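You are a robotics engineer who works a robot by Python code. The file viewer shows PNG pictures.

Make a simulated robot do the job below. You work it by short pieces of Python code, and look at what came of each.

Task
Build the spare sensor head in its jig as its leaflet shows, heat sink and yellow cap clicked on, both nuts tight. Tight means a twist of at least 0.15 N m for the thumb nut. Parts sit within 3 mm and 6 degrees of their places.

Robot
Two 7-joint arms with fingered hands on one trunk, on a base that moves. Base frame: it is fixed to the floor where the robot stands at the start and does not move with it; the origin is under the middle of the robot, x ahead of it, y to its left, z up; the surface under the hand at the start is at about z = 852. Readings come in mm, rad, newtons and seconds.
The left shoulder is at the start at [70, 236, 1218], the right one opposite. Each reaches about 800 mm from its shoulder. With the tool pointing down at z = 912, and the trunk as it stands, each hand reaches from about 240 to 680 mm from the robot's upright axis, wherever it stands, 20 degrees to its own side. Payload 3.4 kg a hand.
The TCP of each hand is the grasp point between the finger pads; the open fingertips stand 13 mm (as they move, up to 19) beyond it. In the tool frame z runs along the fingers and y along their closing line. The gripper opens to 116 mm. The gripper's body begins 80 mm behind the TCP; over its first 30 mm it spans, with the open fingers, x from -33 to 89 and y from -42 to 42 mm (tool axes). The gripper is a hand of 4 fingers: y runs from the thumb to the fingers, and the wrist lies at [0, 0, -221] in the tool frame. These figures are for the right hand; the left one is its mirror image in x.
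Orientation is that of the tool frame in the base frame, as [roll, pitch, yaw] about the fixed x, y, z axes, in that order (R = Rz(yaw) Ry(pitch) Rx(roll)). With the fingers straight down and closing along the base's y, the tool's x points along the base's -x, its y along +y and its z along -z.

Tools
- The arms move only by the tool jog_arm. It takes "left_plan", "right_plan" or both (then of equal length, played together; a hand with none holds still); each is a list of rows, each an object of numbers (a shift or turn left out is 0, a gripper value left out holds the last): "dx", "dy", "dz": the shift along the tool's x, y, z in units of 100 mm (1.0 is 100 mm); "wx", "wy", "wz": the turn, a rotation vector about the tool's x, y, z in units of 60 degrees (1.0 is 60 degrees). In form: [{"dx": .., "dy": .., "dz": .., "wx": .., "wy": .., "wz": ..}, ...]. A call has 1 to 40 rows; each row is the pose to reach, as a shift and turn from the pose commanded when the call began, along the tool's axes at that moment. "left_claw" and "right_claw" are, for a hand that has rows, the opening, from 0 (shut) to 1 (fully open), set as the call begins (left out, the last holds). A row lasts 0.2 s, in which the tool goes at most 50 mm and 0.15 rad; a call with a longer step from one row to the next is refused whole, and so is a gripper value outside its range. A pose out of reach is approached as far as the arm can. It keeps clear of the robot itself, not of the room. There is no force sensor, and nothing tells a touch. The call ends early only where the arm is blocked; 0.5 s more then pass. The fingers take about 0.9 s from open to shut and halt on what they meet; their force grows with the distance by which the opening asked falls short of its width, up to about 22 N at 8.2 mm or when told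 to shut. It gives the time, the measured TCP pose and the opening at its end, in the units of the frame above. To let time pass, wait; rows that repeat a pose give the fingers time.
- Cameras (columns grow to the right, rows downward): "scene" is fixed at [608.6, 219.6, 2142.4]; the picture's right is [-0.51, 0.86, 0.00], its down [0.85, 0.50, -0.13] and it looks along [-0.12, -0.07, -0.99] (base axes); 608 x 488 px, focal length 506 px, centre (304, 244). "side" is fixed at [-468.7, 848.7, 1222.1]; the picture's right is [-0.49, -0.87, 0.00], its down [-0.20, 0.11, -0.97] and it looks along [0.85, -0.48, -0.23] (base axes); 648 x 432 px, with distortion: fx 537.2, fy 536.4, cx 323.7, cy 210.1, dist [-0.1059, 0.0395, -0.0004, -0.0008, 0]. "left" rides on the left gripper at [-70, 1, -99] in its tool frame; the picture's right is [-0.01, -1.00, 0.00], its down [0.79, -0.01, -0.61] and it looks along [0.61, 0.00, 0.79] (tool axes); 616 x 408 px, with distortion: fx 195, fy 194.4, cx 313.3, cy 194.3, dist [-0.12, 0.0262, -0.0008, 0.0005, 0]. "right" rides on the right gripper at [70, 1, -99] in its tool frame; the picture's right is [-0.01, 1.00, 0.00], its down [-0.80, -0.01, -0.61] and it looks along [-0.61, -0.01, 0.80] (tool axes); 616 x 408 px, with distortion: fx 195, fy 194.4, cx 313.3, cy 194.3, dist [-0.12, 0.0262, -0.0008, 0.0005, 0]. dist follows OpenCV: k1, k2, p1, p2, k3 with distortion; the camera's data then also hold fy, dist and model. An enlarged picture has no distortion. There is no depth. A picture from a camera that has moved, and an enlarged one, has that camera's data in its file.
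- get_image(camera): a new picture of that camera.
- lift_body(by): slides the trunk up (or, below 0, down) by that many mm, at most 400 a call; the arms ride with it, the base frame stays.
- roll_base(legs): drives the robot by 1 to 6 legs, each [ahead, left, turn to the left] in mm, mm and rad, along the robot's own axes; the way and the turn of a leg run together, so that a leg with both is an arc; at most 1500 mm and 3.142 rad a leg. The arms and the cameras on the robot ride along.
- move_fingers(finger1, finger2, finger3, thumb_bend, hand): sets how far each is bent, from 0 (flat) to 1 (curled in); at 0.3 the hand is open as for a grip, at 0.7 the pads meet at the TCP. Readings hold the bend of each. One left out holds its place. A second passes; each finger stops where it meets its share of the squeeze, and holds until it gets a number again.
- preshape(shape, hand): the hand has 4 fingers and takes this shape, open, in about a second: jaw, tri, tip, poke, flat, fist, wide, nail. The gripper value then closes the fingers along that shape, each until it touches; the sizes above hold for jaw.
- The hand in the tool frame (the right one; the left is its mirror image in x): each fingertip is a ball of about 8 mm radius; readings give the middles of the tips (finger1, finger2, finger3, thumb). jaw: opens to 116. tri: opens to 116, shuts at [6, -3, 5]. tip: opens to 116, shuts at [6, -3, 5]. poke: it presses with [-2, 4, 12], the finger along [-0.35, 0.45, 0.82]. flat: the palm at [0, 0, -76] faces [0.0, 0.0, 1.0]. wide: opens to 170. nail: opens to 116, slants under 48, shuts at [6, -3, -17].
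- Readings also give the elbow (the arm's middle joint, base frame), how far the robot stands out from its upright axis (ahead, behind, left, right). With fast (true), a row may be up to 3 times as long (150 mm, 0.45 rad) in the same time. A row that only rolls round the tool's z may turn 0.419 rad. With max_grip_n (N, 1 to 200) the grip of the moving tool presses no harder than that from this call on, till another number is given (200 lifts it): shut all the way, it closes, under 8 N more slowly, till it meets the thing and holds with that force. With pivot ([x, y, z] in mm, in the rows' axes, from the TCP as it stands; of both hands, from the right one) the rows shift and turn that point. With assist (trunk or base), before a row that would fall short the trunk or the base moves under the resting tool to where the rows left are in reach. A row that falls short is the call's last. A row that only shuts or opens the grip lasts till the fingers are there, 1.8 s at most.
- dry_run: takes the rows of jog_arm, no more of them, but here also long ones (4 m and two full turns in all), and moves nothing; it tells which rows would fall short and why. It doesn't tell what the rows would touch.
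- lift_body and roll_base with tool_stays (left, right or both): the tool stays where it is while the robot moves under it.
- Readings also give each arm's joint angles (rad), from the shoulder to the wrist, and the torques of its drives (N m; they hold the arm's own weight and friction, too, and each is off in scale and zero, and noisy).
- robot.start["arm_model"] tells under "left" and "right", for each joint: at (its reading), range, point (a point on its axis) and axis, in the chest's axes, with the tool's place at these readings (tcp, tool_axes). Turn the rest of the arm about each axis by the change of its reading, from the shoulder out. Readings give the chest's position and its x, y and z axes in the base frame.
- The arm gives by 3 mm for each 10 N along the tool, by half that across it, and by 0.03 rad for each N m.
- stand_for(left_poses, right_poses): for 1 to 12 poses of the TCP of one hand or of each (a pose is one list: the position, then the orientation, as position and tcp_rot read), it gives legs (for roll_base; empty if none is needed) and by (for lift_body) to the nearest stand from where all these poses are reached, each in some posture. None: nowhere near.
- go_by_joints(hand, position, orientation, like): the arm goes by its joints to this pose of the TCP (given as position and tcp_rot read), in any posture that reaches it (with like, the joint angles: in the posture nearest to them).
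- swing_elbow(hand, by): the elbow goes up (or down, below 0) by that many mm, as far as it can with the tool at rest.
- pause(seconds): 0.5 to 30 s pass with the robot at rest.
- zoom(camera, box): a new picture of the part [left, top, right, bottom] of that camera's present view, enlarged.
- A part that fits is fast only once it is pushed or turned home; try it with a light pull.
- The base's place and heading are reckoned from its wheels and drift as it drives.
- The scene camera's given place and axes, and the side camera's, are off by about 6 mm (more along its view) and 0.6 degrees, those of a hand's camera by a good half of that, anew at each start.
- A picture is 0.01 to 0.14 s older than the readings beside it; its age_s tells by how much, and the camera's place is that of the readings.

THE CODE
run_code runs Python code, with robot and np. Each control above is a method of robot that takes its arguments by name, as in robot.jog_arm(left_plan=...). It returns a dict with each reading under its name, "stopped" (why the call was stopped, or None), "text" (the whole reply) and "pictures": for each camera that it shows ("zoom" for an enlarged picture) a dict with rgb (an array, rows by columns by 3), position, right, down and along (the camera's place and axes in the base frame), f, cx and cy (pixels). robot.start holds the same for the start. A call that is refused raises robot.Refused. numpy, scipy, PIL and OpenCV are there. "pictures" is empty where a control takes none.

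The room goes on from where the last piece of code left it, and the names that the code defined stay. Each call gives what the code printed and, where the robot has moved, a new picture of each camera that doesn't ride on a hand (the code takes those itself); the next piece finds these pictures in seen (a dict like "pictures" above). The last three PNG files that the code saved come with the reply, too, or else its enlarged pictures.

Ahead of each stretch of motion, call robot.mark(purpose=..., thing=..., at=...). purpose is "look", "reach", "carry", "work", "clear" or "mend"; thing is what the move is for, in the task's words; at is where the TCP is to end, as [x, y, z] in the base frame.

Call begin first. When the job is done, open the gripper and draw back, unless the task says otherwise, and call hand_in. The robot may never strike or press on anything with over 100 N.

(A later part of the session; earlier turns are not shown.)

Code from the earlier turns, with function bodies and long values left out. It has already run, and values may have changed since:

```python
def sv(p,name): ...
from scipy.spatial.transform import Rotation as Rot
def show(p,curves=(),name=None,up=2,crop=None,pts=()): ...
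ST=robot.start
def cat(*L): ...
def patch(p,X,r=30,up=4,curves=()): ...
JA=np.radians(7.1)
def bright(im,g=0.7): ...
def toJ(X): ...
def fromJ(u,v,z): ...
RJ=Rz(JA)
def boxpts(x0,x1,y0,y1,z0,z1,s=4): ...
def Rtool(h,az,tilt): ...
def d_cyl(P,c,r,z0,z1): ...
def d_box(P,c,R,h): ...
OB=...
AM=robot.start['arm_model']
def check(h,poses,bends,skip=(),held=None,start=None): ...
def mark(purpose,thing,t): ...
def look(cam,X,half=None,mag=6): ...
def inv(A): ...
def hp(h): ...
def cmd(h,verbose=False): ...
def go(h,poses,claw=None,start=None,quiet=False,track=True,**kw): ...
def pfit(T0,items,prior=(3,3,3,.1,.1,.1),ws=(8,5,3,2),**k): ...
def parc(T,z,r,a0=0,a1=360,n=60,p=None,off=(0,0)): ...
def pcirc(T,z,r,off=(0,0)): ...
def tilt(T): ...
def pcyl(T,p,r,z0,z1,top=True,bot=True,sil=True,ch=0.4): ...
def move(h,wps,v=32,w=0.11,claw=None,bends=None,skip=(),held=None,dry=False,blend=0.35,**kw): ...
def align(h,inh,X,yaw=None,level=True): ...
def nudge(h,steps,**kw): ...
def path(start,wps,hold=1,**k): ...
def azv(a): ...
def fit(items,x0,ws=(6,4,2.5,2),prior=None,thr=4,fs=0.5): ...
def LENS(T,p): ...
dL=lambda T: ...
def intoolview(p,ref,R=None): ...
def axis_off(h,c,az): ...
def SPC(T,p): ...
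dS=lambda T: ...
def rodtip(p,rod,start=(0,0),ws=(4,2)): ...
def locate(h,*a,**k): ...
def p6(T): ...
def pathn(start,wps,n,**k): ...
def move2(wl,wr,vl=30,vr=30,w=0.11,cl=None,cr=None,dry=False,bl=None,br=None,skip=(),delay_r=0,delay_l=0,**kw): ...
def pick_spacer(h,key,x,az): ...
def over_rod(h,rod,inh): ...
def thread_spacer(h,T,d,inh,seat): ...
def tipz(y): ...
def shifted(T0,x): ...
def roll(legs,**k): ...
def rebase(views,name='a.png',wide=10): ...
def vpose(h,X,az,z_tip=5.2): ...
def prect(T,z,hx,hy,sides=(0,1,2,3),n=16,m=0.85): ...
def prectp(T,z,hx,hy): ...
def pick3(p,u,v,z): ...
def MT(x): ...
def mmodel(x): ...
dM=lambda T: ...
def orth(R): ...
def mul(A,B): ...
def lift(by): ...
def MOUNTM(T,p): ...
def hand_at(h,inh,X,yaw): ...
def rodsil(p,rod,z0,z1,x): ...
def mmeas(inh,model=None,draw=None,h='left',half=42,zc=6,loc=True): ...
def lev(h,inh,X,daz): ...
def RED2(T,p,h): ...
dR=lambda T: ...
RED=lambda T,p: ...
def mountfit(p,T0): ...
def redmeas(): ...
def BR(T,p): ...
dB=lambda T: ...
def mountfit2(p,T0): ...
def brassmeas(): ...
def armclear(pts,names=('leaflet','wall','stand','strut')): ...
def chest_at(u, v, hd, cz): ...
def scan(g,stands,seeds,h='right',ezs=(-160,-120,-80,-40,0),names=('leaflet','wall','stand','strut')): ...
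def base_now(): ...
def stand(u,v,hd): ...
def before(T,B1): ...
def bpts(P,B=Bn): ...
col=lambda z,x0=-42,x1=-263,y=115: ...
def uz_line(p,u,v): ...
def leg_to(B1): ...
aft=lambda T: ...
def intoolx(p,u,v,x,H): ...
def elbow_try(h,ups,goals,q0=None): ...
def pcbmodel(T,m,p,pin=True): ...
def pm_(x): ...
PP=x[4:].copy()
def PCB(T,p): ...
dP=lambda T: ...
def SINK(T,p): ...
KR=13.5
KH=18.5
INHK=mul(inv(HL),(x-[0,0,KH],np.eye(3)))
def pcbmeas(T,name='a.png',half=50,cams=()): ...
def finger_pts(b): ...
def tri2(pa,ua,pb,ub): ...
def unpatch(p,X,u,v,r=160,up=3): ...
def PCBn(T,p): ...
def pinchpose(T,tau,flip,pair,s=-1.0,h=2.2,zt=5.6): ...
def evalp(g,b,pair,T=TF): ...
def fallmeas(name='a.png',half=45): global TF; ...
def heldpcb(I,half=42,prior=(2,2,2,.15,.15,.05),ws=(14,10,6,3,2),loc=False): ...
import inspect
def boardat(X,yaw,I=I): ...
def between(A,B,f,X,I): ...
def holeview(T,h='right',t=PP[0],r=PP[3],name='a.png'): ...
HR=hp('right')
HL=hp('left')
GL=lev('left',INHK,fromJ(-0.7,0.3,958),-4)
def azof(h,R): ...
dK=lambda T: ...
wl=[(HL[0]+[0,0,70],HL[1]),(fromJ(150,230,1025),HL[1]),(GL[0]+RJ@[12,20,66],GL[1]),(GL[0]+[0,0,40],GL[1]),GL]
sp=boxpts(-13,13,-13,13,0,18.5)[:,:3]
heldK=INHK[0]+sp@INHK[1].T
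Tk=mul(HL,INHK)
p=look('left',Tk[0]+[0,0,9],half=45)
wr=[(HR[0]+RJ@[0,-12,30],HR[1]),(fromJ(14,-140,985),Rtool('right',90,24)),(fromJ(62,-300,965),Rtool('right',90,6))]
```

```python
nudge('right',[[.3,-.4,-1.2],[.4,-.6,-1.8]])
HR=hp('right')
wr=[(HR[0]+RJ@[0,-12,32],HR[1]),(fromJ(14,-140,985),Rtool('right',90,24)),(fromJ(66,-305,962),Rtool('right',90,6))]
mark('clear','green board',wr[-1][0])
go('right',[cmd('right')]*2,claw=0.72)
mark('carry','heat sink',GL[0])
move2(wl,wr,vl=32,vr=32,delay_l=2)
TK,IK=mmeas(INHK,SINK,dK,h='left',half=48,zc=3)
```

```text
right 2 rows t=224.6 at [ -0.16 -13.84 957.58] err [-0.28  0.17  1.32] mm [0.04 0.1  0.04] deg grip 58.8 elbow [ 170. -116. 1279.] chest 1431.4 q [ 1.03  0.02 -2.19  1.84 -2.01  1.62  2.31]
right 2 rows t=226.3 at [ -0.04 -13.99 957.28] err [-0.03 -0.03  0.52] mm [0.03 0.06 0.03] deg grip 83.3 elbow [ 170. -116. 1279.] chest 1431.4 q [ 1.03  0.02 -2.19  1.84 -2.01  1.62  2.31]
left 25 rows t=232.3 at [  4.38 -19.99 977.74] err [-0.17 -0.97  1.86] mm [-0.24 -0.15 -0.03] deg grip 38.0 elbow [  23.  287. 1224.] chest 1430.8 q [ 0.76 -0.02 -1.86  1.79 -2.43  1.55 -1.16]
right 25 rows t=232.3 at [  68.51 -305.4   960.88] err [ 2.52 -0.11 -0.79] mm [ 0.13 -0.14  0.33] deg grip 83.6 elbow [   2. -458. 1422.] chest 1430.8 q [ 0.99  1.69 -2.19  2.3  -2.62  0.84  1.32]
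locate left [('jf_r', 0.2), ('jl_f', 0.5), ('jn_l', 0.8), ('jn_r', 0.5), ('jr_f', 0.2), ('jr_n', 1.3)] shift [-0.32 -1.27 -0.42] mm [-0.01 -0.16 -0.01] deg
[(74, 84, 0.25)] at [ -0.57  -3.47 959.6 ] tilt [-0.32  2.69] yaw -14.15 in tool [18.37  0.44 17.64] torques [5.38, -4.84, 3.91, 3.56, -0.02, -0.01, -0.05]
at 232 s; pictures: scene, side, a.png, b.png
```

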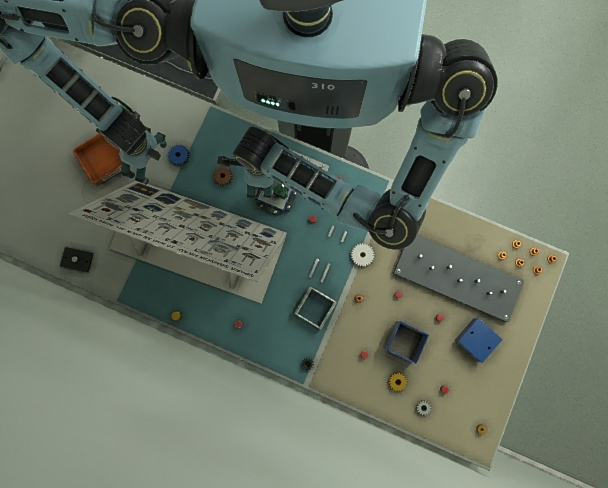

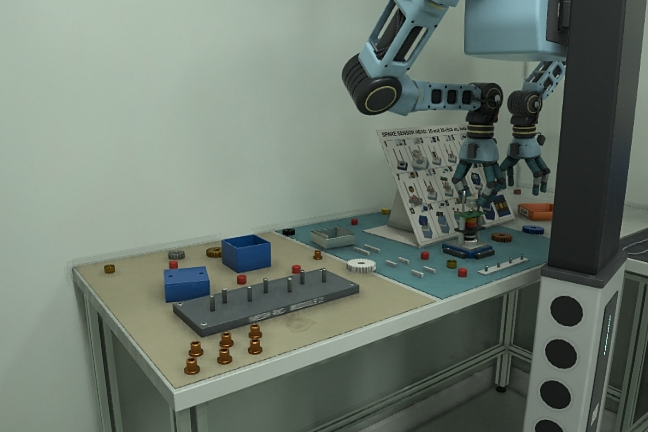

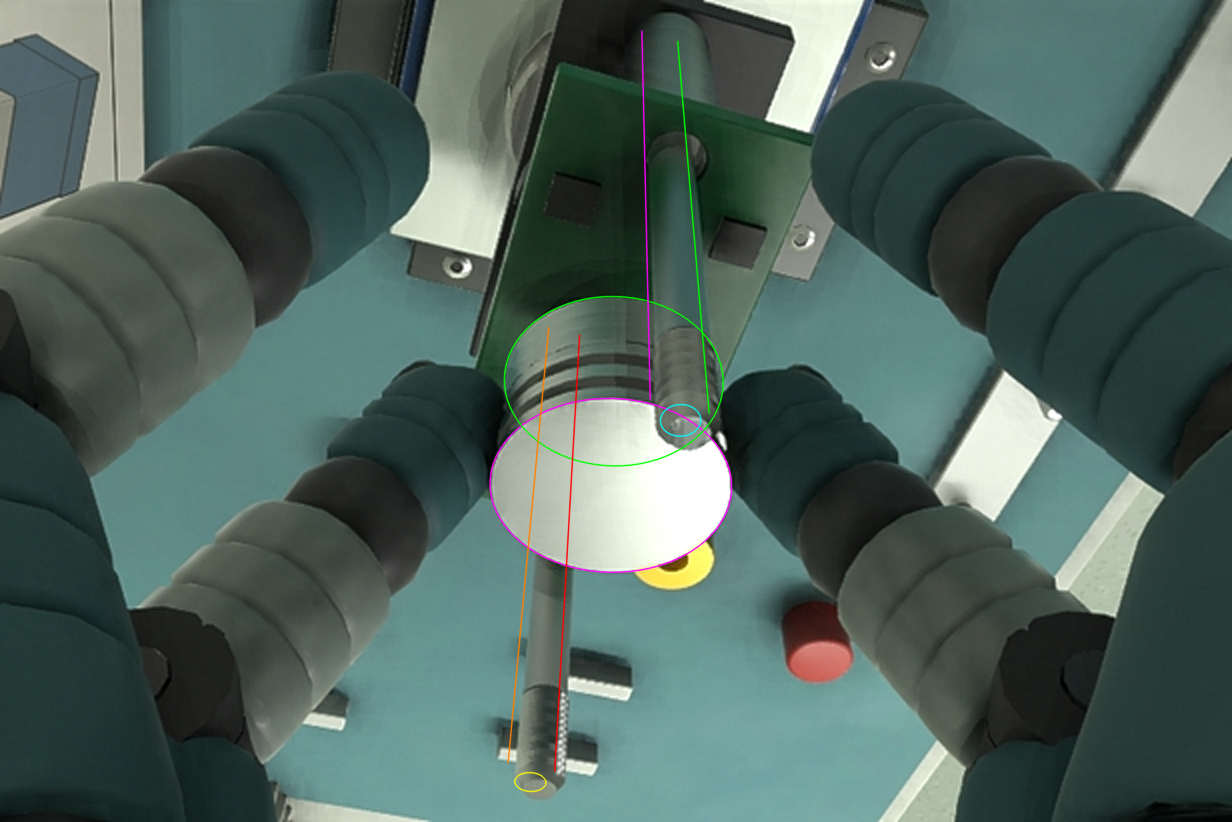

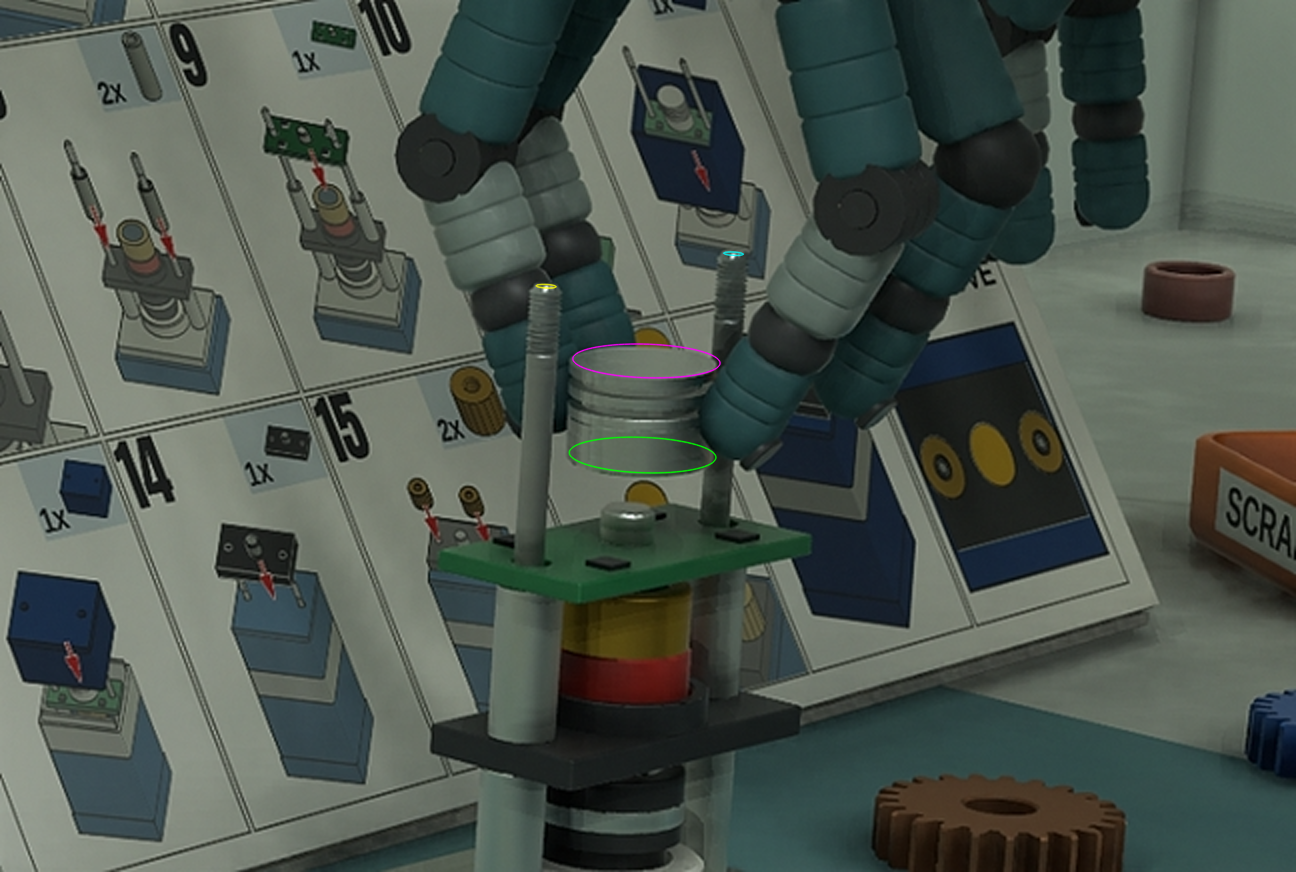

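```python
TB0=(fromJ(-0.7,0.3,939.5),RJ)
pm=look('left',fromJ(0,-12,945),half=34); ps=look('side',fromJ(0,0,950))
t,hx,hy,rh,hpin,rp,cx,cy,cs=PP
def PCBv(T,p):
    if p['cam']=='side': return cat(prect(T,t,hx,hy),prect(T,0,hx,hy,sides=(1,2)),pcyl(T,p,4.9,t+.5,t+5.5))
    return cat(prect(T,t,hx,hy,n=20),*[prect((T[0]+T[1]@[sx*cx,-cy,0],T[1]),t+1,cs,cs,n=5) for sx in(1,-1)])
TBh=pfit(TB0,[(pm,lambda T:PCBv(T,pm))],prior=(3,3,.5,.003,.003,.05)); print(fit.info,toJ(TBh[0]),tilt(TBh))
TBs=pfit(TB0,[(ps,lambda T:PCBv(T,ps))],prior=(1,1,1,.003,.003,.05)); print(fit.info,toJ(TBs[0]),tilt(TBs))
TB=pfit(TB0,[(pm,lambda T:PCBv(T,pm)),(ps,lambda T:PCBv(T,ps))],prior=(3,3,3,.003,.003,.05)); print(fit.info,toJ(TB[0]),tilt(TB))
pm2=look('left',TK[0]+[0,0,9],half=28)
TK2=pfit(TK,[(pm2,lambda T:SINK(T,pm2)),(ps,lambda T:SINK(T,ps))],prior=(3,3,3,.05,.05,.01)); print(fit.info,toJ(TK2[0]),tilt(TK2))
show(pm,dP(TB)[:4]+dK(TK2),name='a.png'); sv(bright(patch(ps,fromJ(0,0,955),r=110,up=5,curves=dP(TB)[:2]+dK(TK2)+[pcirc(TB,t+5.5,4.9),pcirc(TB,t,4.9)])),'b.png')
```

```text
[(46, 120, 0.47)] [ -0.56   0.21 939.79] [0.01 0.02]
[(111, 172, 0.45)] [ -0.9    0.12 939.29] [0.11 0.07]
[(52, 120, 0.49), (110, 172, 0.46)] [ -1.14   0.39 939.33] [0.11 0.05]
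[(75, 84, 0.34), (37, 76, 0.61)] [ -0.57  -3.41 959.36] [-0.55  3.09]
at 232 s; pictures: a.png, b.png
```

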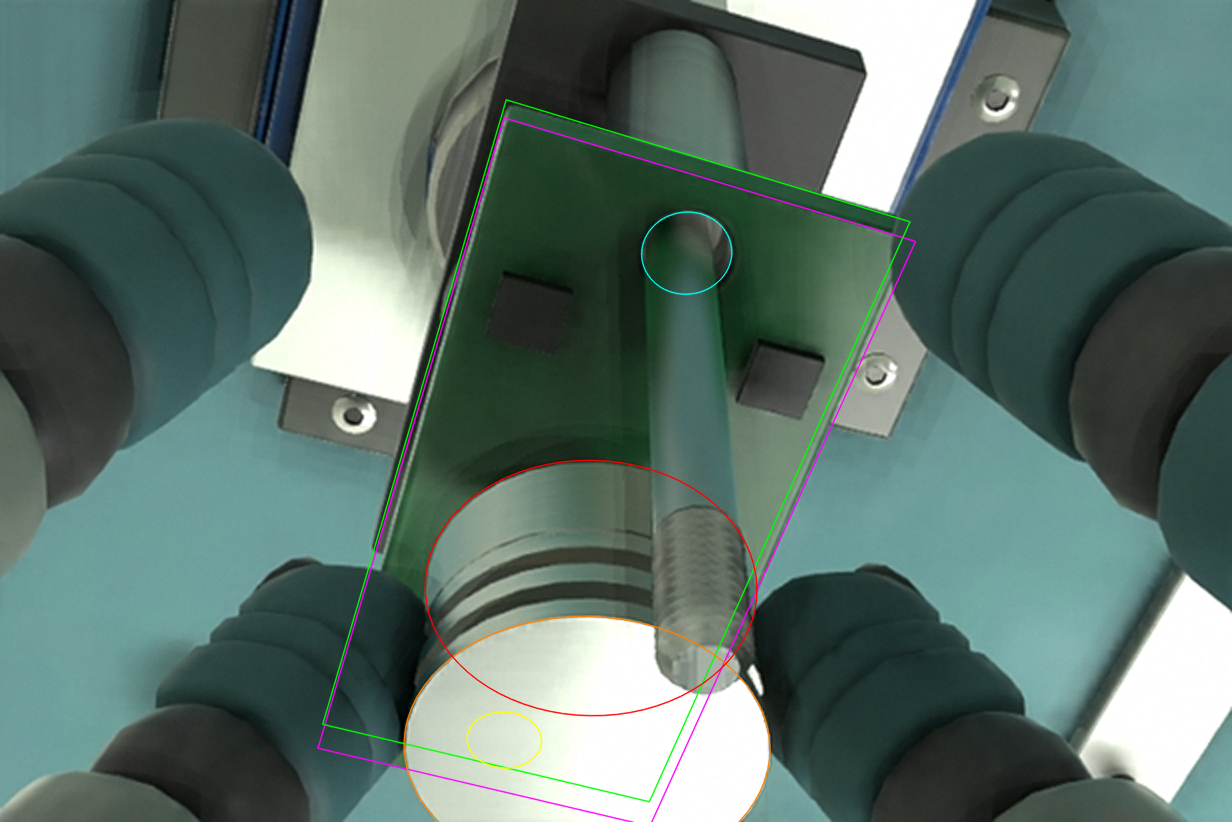

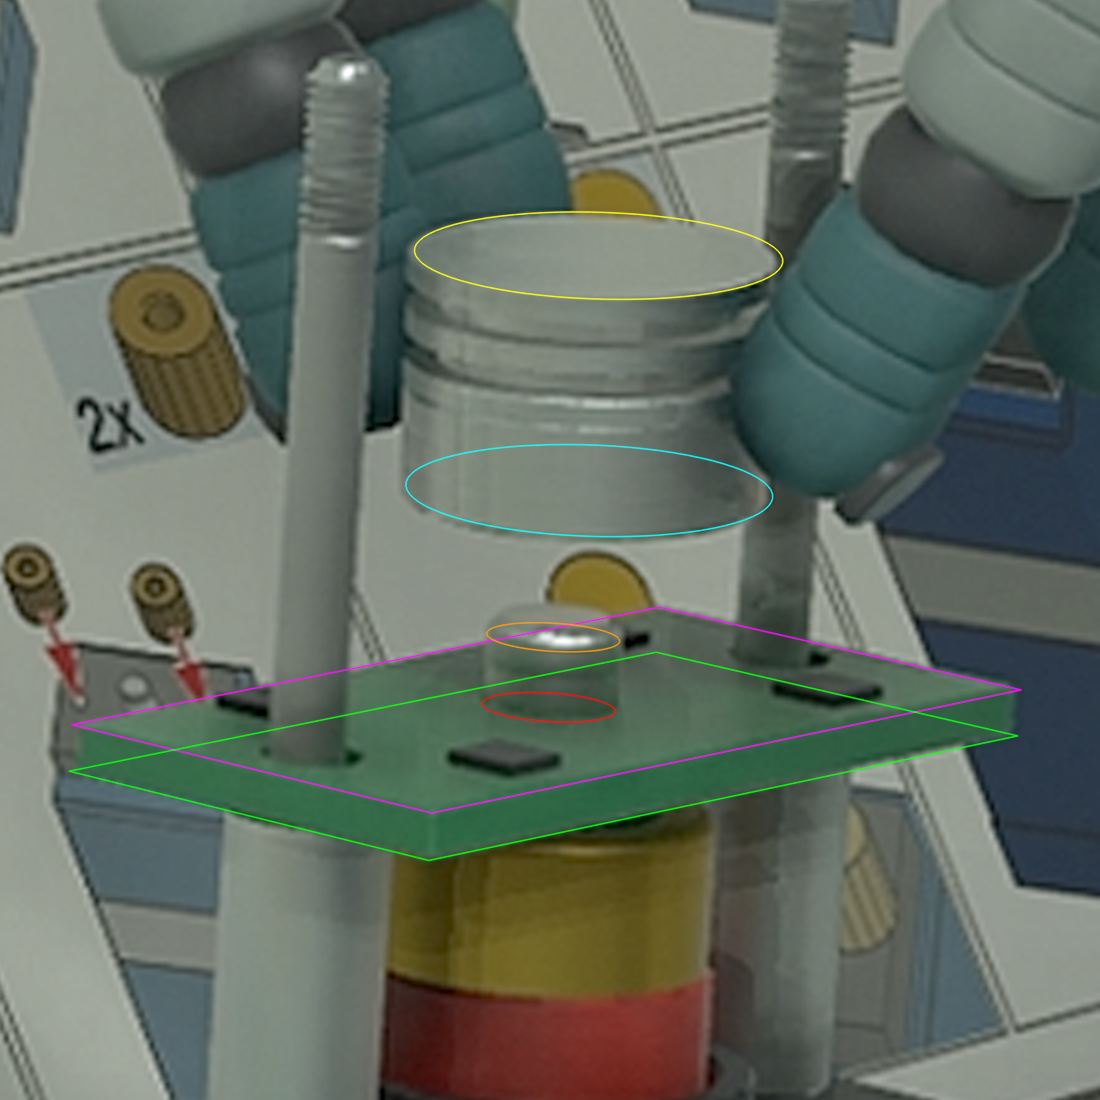

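```python
H=hp('left'); Rk=Rot.from_rotvec(np.cross([0,0,1],RJ@np.radians([-0.3,2.3,0]))).as_matrix()@mul(H,INHK)[1]
a=Rk[:,2]; print(tilt((0,Rk)))
TKc=(fromJ(-0.9,-2.2,959.4),Rot.from_rotvec(np.cross(mul(H,INHK)[1][:,2],RJ@np.r_[np.radians([-0.3,2.3]),1])).as_matrix()@mul(H,INHK)[1]); print(tilt(TKc))
IK=mul(inv(H),TKc)
G=align('left',IK,fromJ(-0.75,0.3,952.6))
mark('carry','heat sink',G[0])
move('left',[G],v=8,w=0.04)
def sinkview():
    H=hp('left'); T0=mul(H,IK); pm=look('left',fromJ(0,-12,945),half=34); ps=look('side',fromJ(0,0,950))
    Ts=pfit(T0,[(ps,lambda T:pcyl(T,ps,KR+.15,0,KH))],prior=(2,2,2,.03,.03,.01)); print('side',fit.info,toJ(Ts[0]),tilt(Ts))
    Th=pfit(T0,[(pm,lambda T:SINK(T,pm))],prior=(2,2,2,.03,.03,.01)); print('hand',fit.info,toJ(Th[0]),tilt(Th))
    Tb=pfit(TB,[(pm,lambda T:PCBv(T,pm))],prior=(3,3,.5,.003,.003,.05)); print('pcb by hand',fit.info,toJ(Tb[0]),'pred',toJ(T0[0]),ST['left_joint torques'])
    show(pm,dP(Tb)[:4]+dK(Th),name='a.png'); sv(bright(patch(ps,fromJ(0,0,952),r=80,up=7,curves=[parc(Ts,0,KR,-90,90,40,ps)[0],np.array([fromJ(-.9,.2,935),fromJ(-.9,.2,975)])])),'b.png'); return Ts,Th,Tb
Ts,Th,Tb=sinkview()
```

```text
[-0.57  2.57]
[-0.3  2.3]
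left 4 rows t=233.4 at [  3.95 -17.65 968.71] err [-0.59  0.8  -0.71] mm [0.07 0.27 0.05] deg grip 38.0 elbow [  22.  273. 1225.] chest 1430.8 q [ 0.75 -0.04 -1.87  1.74 -2.41  1.57 -1.17]
side [(58, 76, 0.42)] [ -1.28   2.1  952.53] [-0.57  2.36]
hand [(55, 84, 0.24)] [ -0.8    0.96 951.54] [0.06 0.52]
pcb by hand [(40, 120, 0.33)] [ -1.58   0.5  938.74] pred [ -1.1    2.12 951.69] [4.89, -5.72, 3.54, 3.21, -0.04, -0.04, -0.02]
at 233 s; pictures: scene, side, a.png, b.png
```

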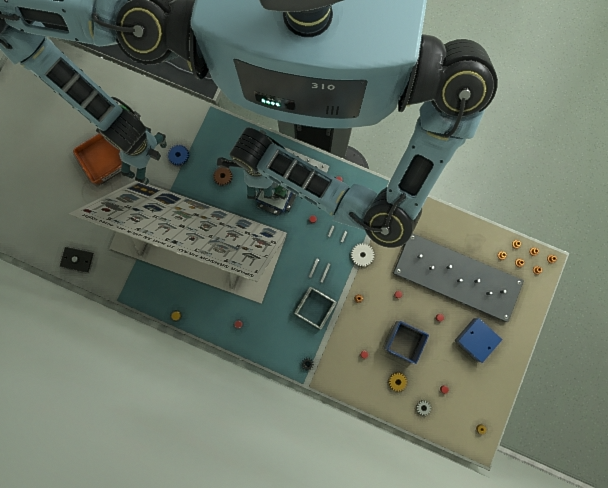

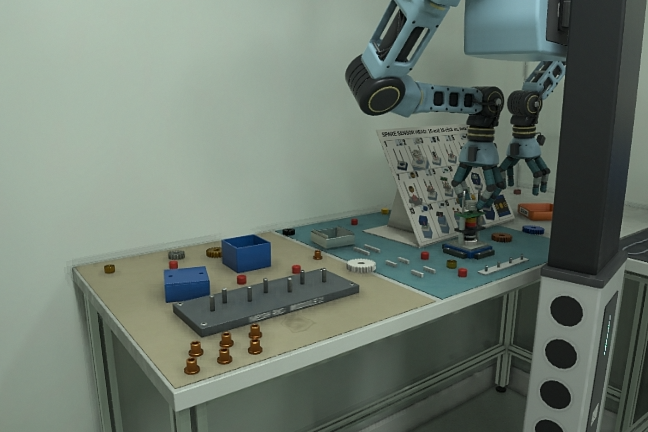

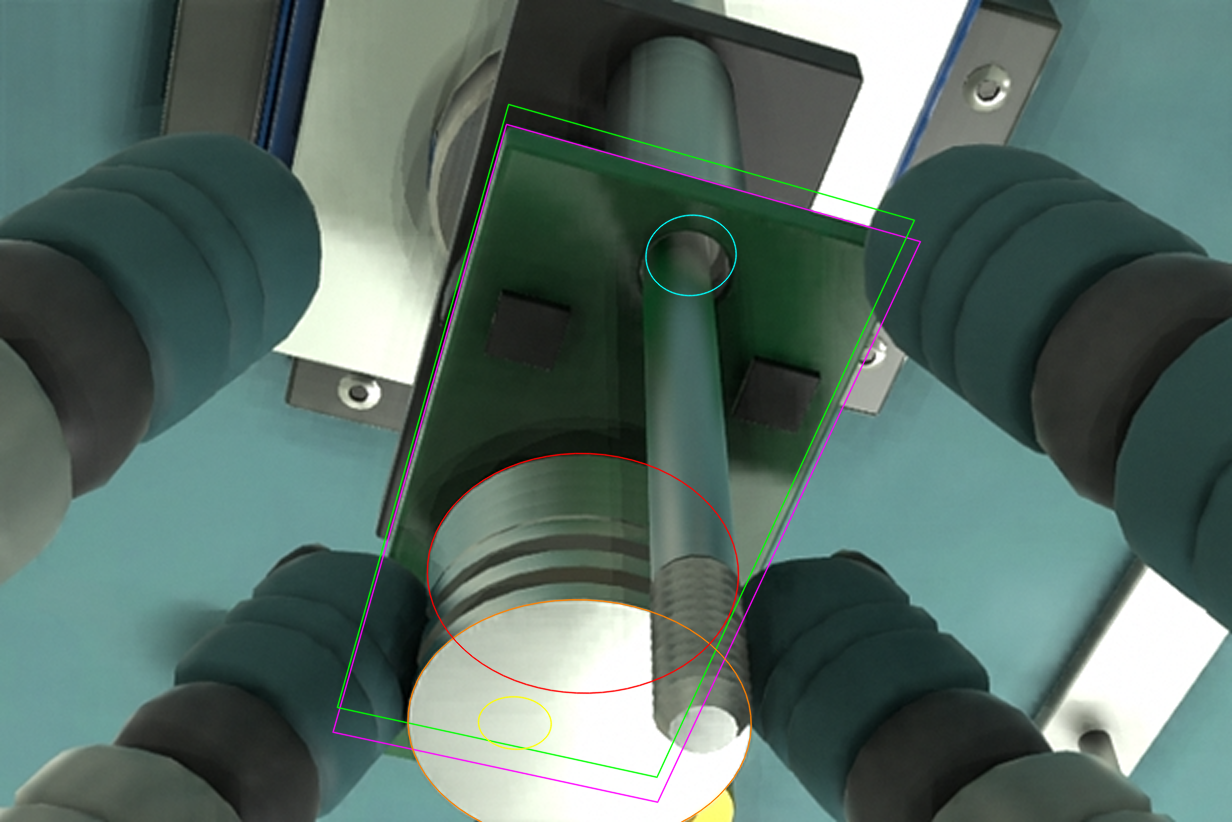

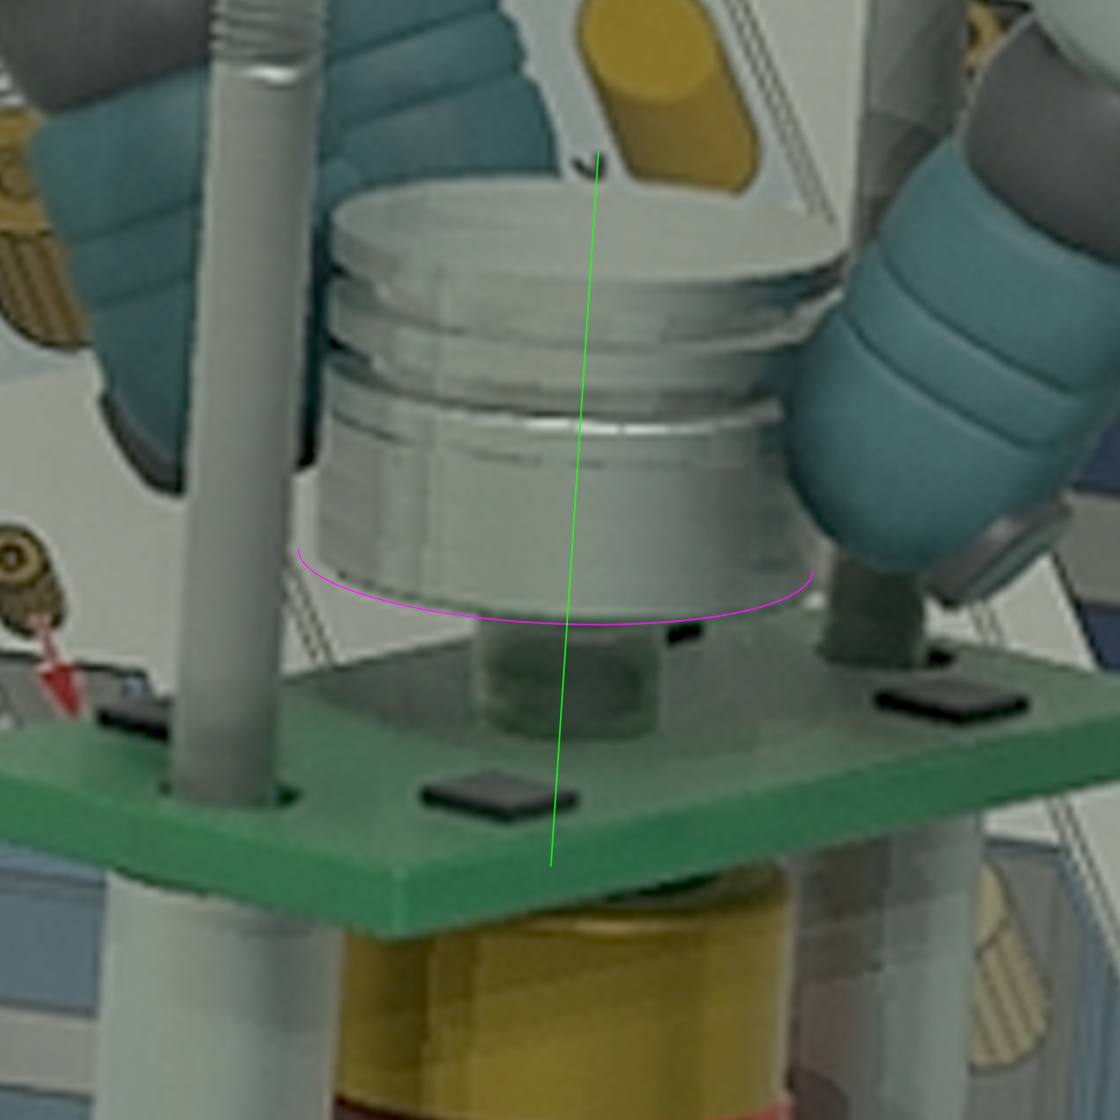

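```python
locate('left',look('left',fromJ(0,0,865),half=75))
pm=look('left',fromJ(0,-8,950),half=36)
def PCBw(T,p):
    return cat(prect(T,t,hx,hy,sides=(0,2),n=30),parc(T,t,rh,off=(0,-27.5),n=24),*[prect((T[0]+T[1]@[sx*cx,-cy,0],T[1]),t+1,cs,cs,n=8) for sx in(1,-1)])
for dv in (0,1,2):
    Tb=pfit((TB[0]+RJ@[0.3,dv,0],TB[1]),[(pm,lambda T:PCBw(T,pm))],prior=(3,3,.3,.003,.003,.05),ws=(4,3,2),thr=2); print(fit.info,toJ(Tb[0]),np.degrees(np.arctan2(Tb[1][1,0],Tb[1][0,0])-JA))
Th=pfit(mul(hp('left'),IK),[(pm,lambda T:SINK(T,pm))],prior=(2,2,2,.03,.03,.01)); print('hand',fit.info,toJ(Th[0]),tilt(Th))
ch=[prectp((Tb[0]+Tb[1]@[sx*cx,-cy,0],Tb[1]),t+1,cs,cs) for sx in(1,-1)]
sv(bright(show(pm,dP(Tb)[:4]+dK(Th)+ch)),'a.png')
```

```text
locate left [('jf_r', 0.3), ('jl_f', 0.1), ('jr_f', 0.2), ('jr_n', 0.5)] shift [ 0.63 -1.71  1.14] mm [-0.07  0.03 -0.25] deg
[(103, 148, 0.47)] [ -1.16   0.66 938.97] -0.424229965875835
[(95, 148, 0.44)] [ -1.19   1.17 938.94] -0.28135086819324057
[(66, 148, 0.44)] [ -1.14   2.77 938.94] -0.411080348735918
hand [(67, 84, 0.28)] [ -0.29  -0.84 952.74] [0.11 0.49]
at 233 s; pictures: a.png
```

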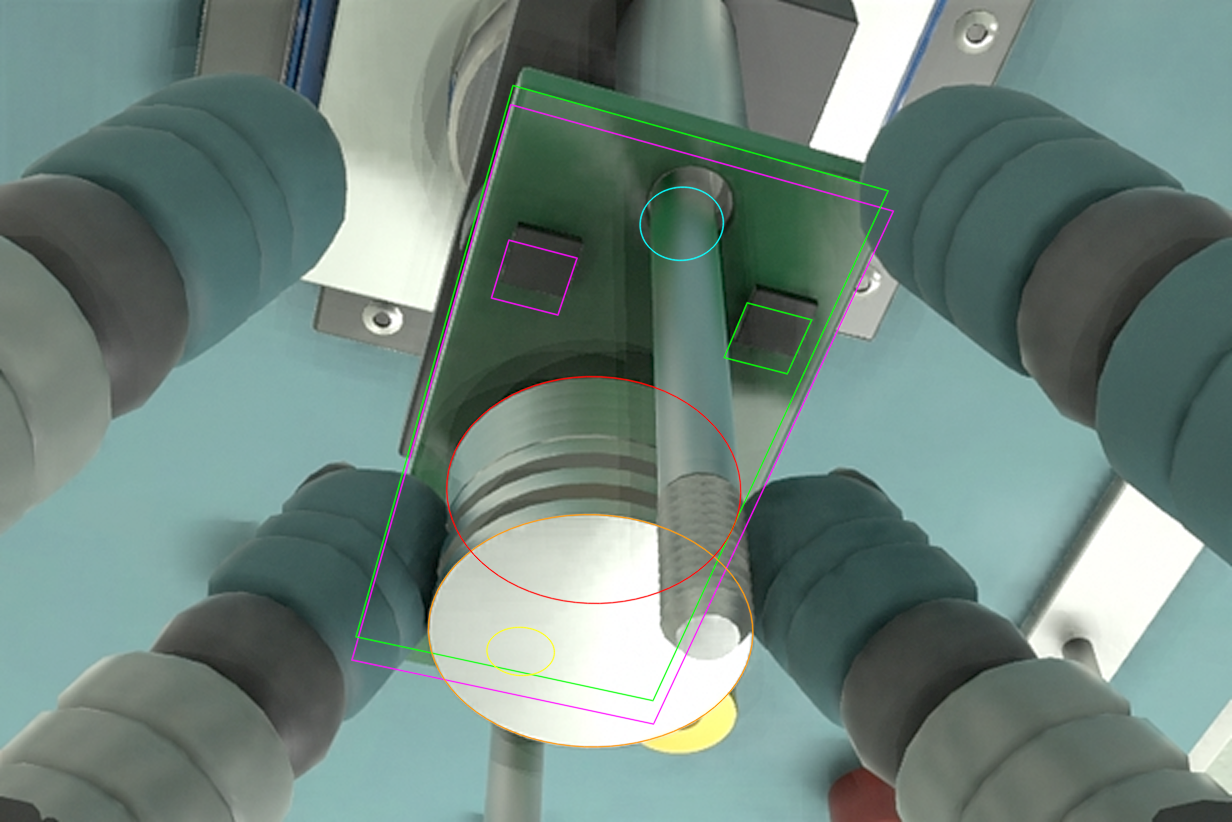

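```python
mark('work','heat sink',hp('left')[0]-[0,0,10])
tq0=np.array(ST['left_joint torques'])
nudge('left',[[-.4,0,-1.2],[-.45,0,-2.8],[-.45,0,-4.5],[-.45,0,-6.5],[-.45,0,-8.5],[-.45,0,-10.3],[-.45,0,-11.5],[-.45,0,-11.5]])
print(np.array(ST['left_joint torques'])-tq0, ST['left_fingertips'])
def sideK(name='b.png'):
    ps=look('side',fromJ(0,0,950)); sv(bright(patch(ps,fromJ(0,0,950),r=80,up=7,curves=[parc((fromJ(-.9,.2,943.1),RJ),0,KR,-90,90,40,ps)[0],np.array([fromJ(-.9,.2,935),fromJ(-.9,.2,975)])])),name)
sideK(); pm=look('left',fromJ(0,-8,950),half=36); show(pm,dK(mul(hp('left'),IK)),name='a.png')
```

```text
left 8 rows t=235.4 at [  4.17 -17.31 959.03] err [0.07 1.63 0.83] mm [0.08 0.14 0.14] deg grip 38.0 elbow [  21.  274. 1225.] chest 1430.8 q [ 0.74 -0.05 -1.89  1.71 -2.42  1.54 -1.17]
[-0.43  0.43 -0.17 -0.66 -0.06 -0.26 -0.04] [[-18.6, 27.1, 4.5], [19.5, 19.4, 7.6], [18.6, -17.6, 6.8], [-17.9, -26.5, 5.5]]
at 235 s; pictures: scene, side, b.png, a.png
```

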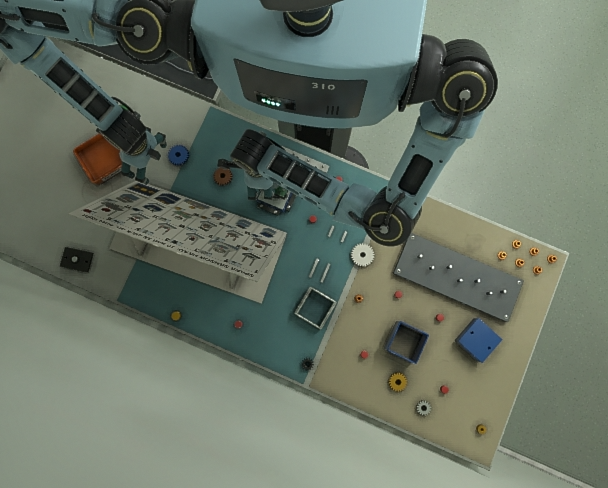

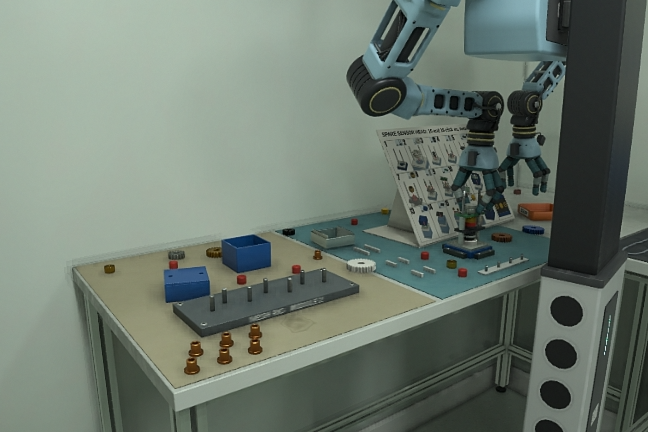

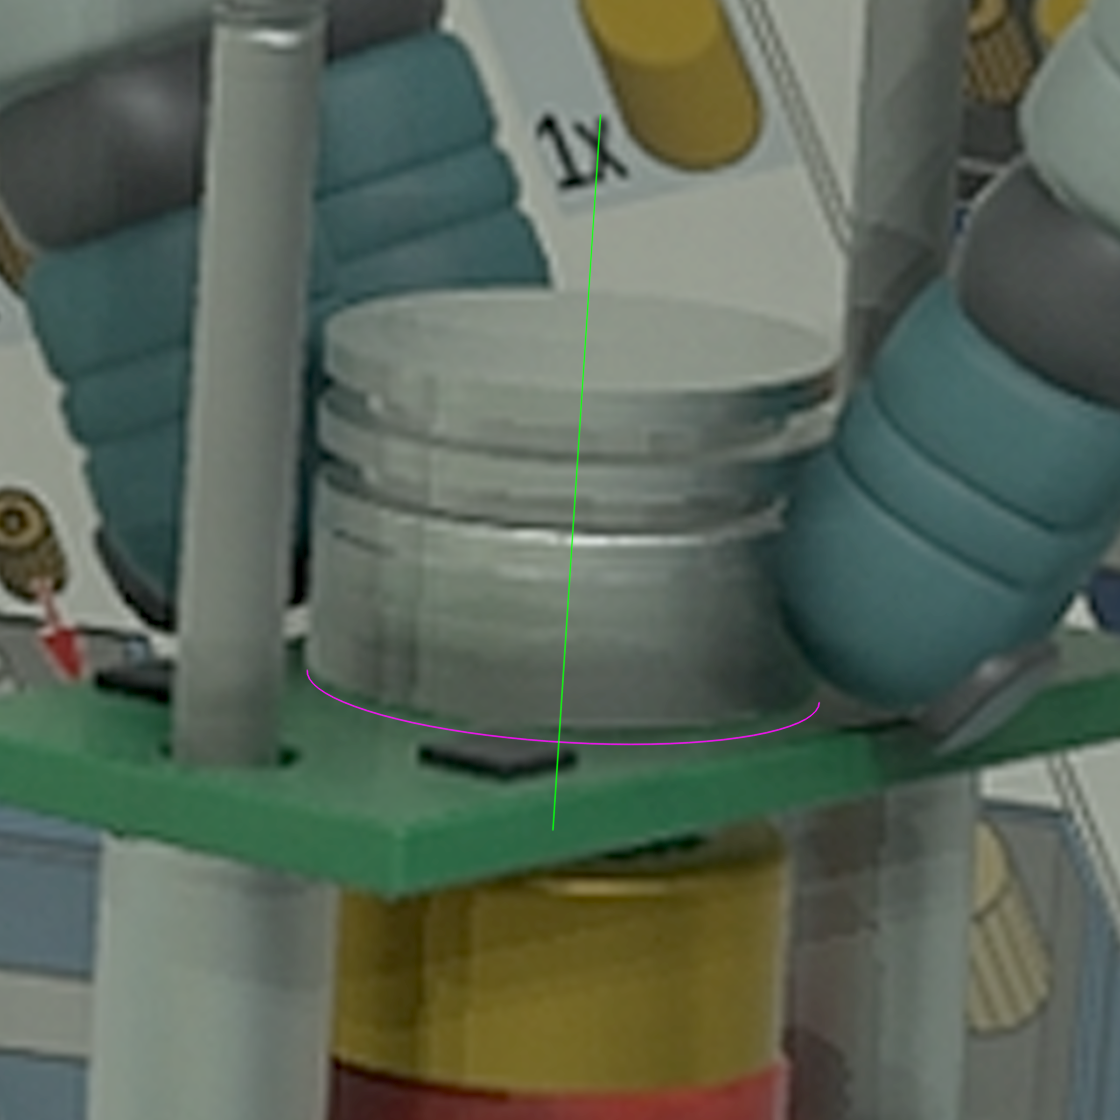

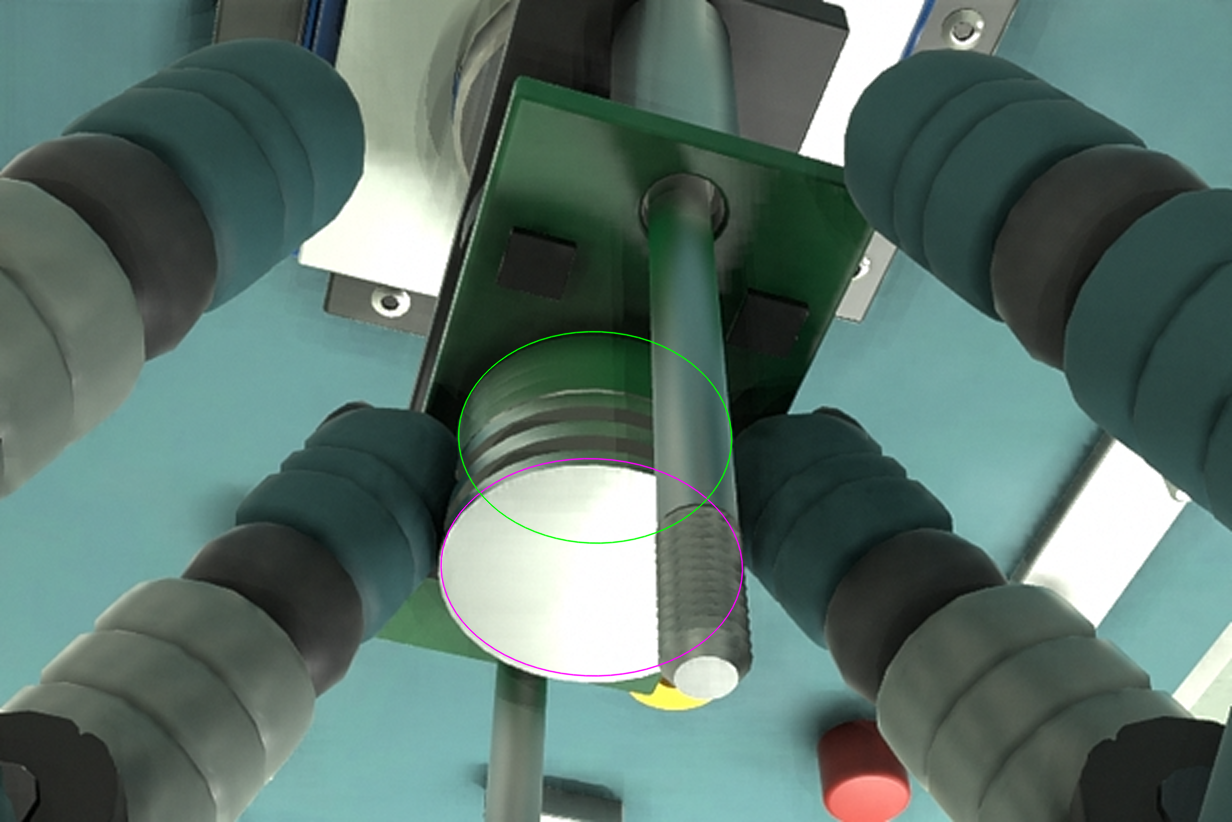

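```python
nudge('left',[[0,0,-1.5],[0,0,-3],[0,0,-4.2],[0,0,-4.2]])
print(np.array(ST['left_joint torques'])-tq0, ST['left_fingertips'])
sideK(); pm=look('left',fromJ(0,-8,950),half=36); show(pm,dK(mul(hp('left'),IK)),name='a.png')
```

```text
left 4 rows t=236.4 at [  3.38 -18.25 957.27] err [-0.66 -0.1   2.9 ] mm [ 0.3   0.09 -0.02] deg grip 38.0 elbow [  19.  271. 1222.] chest 1430.8 q [ 0.74 -0.05 -1.89  1.7  -2.42  1.54 -1.18]
[-0.57  1.56 -1.32 -1.97 -0.18 -0.36 -0.03] [[-18.6, 27.1, 4.5], [19.3, 19.1, 7.0], [18.8, -17.0, 7.3], [-17.9, -26.5, 5.5]]
at 236 s; pictures: scene, side, b.png, a.png
```

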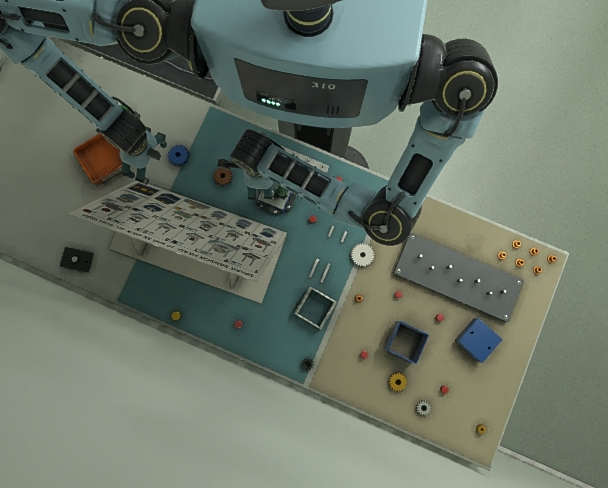

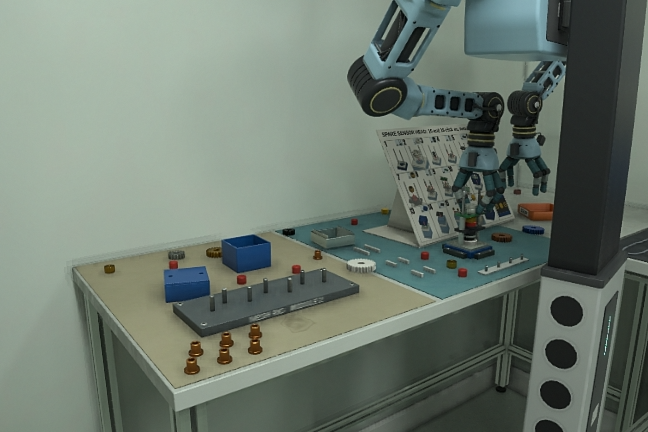

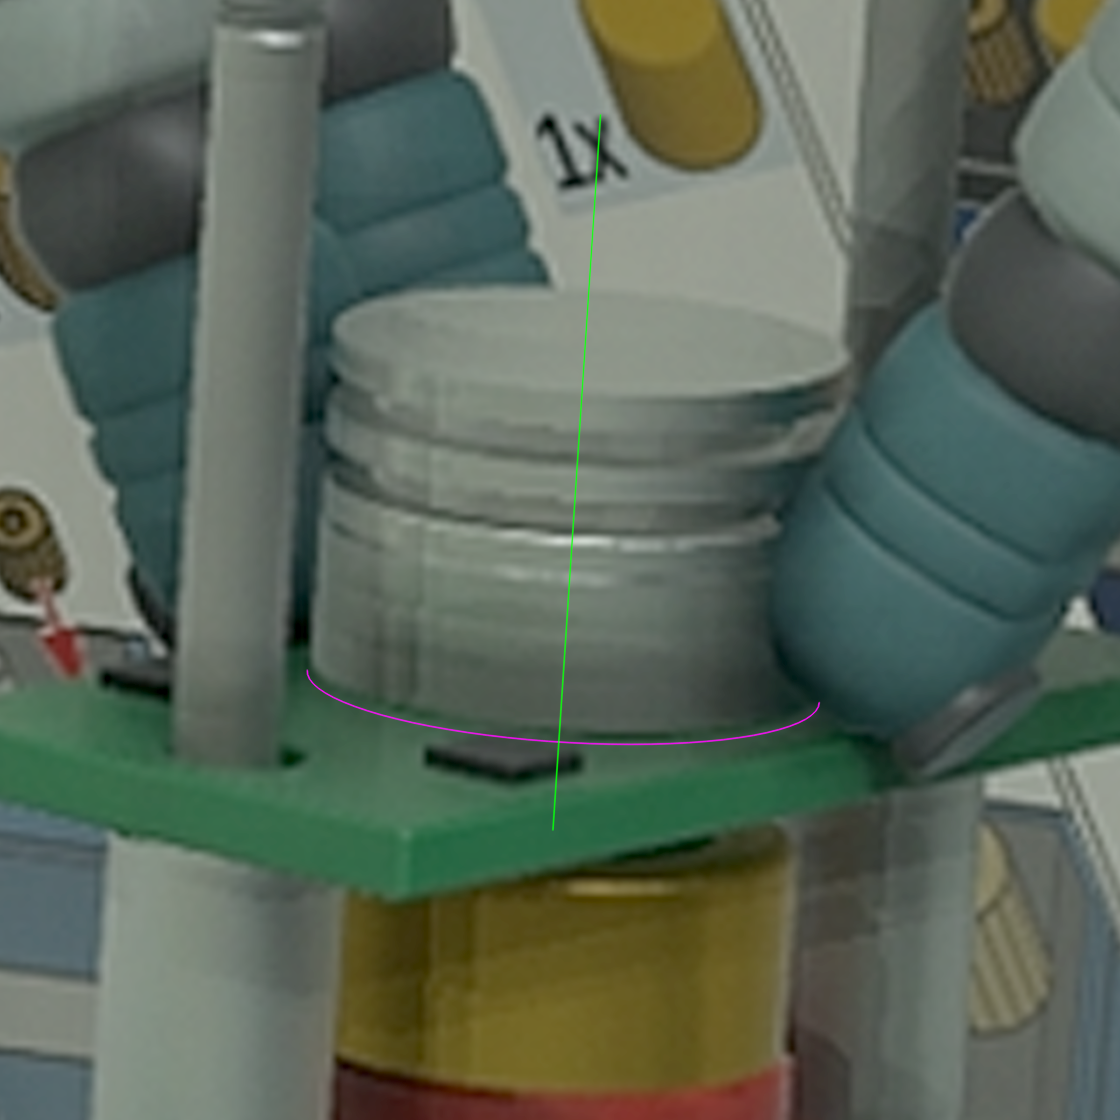

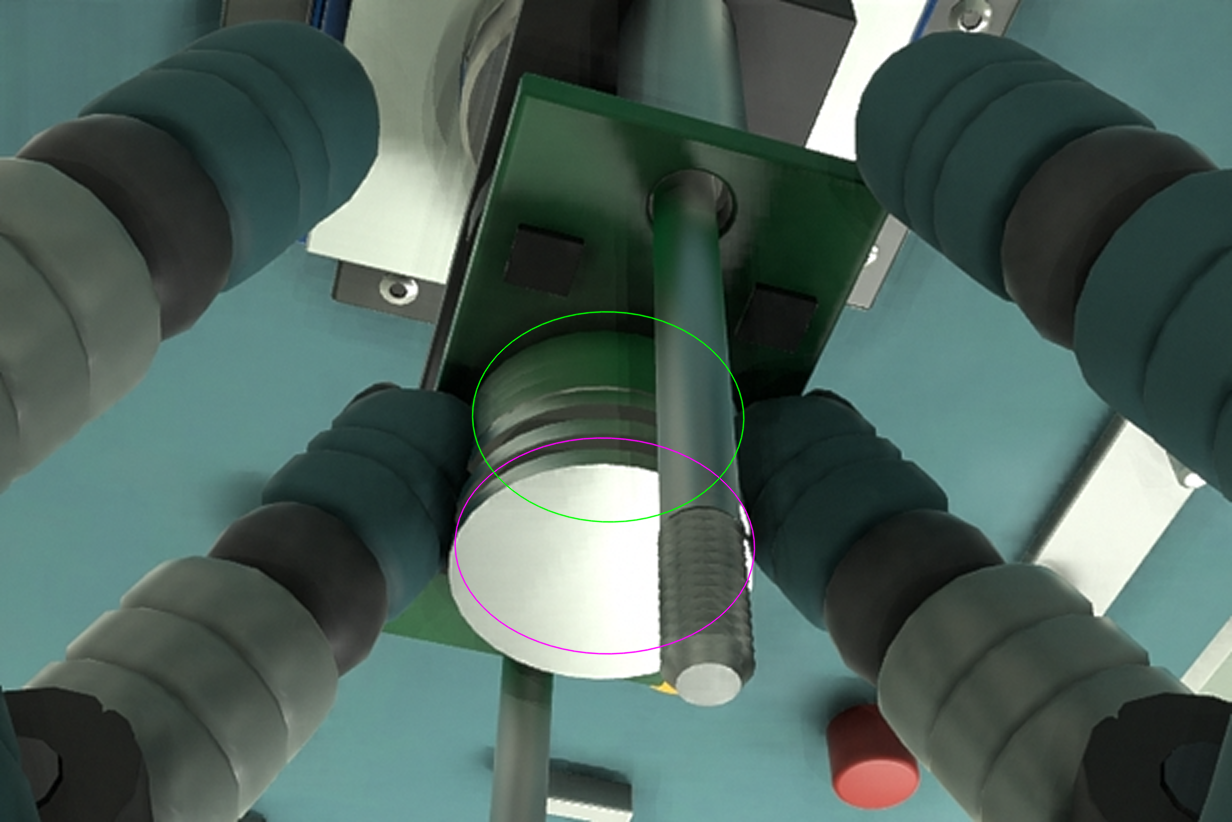

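```python
ps=look('side',fromJ(0,0,950)); Tf=(fromJ(-.9,.0,943.0),RJ)
A=bright(patch(ps,fromJ(0,0,950),r=60,up=6,curves=[parc(Tf,0,KR,-90,90,40,ps)[0],pcirc(Tf,KH,KR)]))
mark('work','heat sink',hp('left')[0]+[0,0,4])
nudge('left',[[0,0,2.5],[0,0,5],[0,0,6.8],[0,0,6.8]])
print(np.array(ST['left_joint torques'])-tq0, ST['left_fingertips'])
ps=look('side',fromJ(0,0,950))
B=bright(patch(ps,fromJ(0,0,950),r=60,up=6,curves=[parc(Tf,0,KR,-90,90,40,ps)[0],pcirc(Tf,KH,KR),dP(TBs)[0]]))
sv(np.concatenate([A,B],1),'b.png')
```

```text
left 4 rows t=237.4 at [  5.36 -18.16 960.56] err [ 1.56  0.27 -1.76] mm [-0.02 -0.11  0.02] deg grip 38.0 elbow [  23.  276. 1224.] chest 1430.6 q [ 0.74 -0.05 -1.89  1.71 -2.42  1.54 -1.17]
[ 0.84  0.83  0.53  0.4   0.06  0.04 -0.06] [[-18.6, 27.1, 4.5], [19.3, 19.1, 7.0], [18.8, -17.0, 7.3], [-17.9, -26.5, 5.5]]
at 237 s; pictures: scene, side, b.png
```

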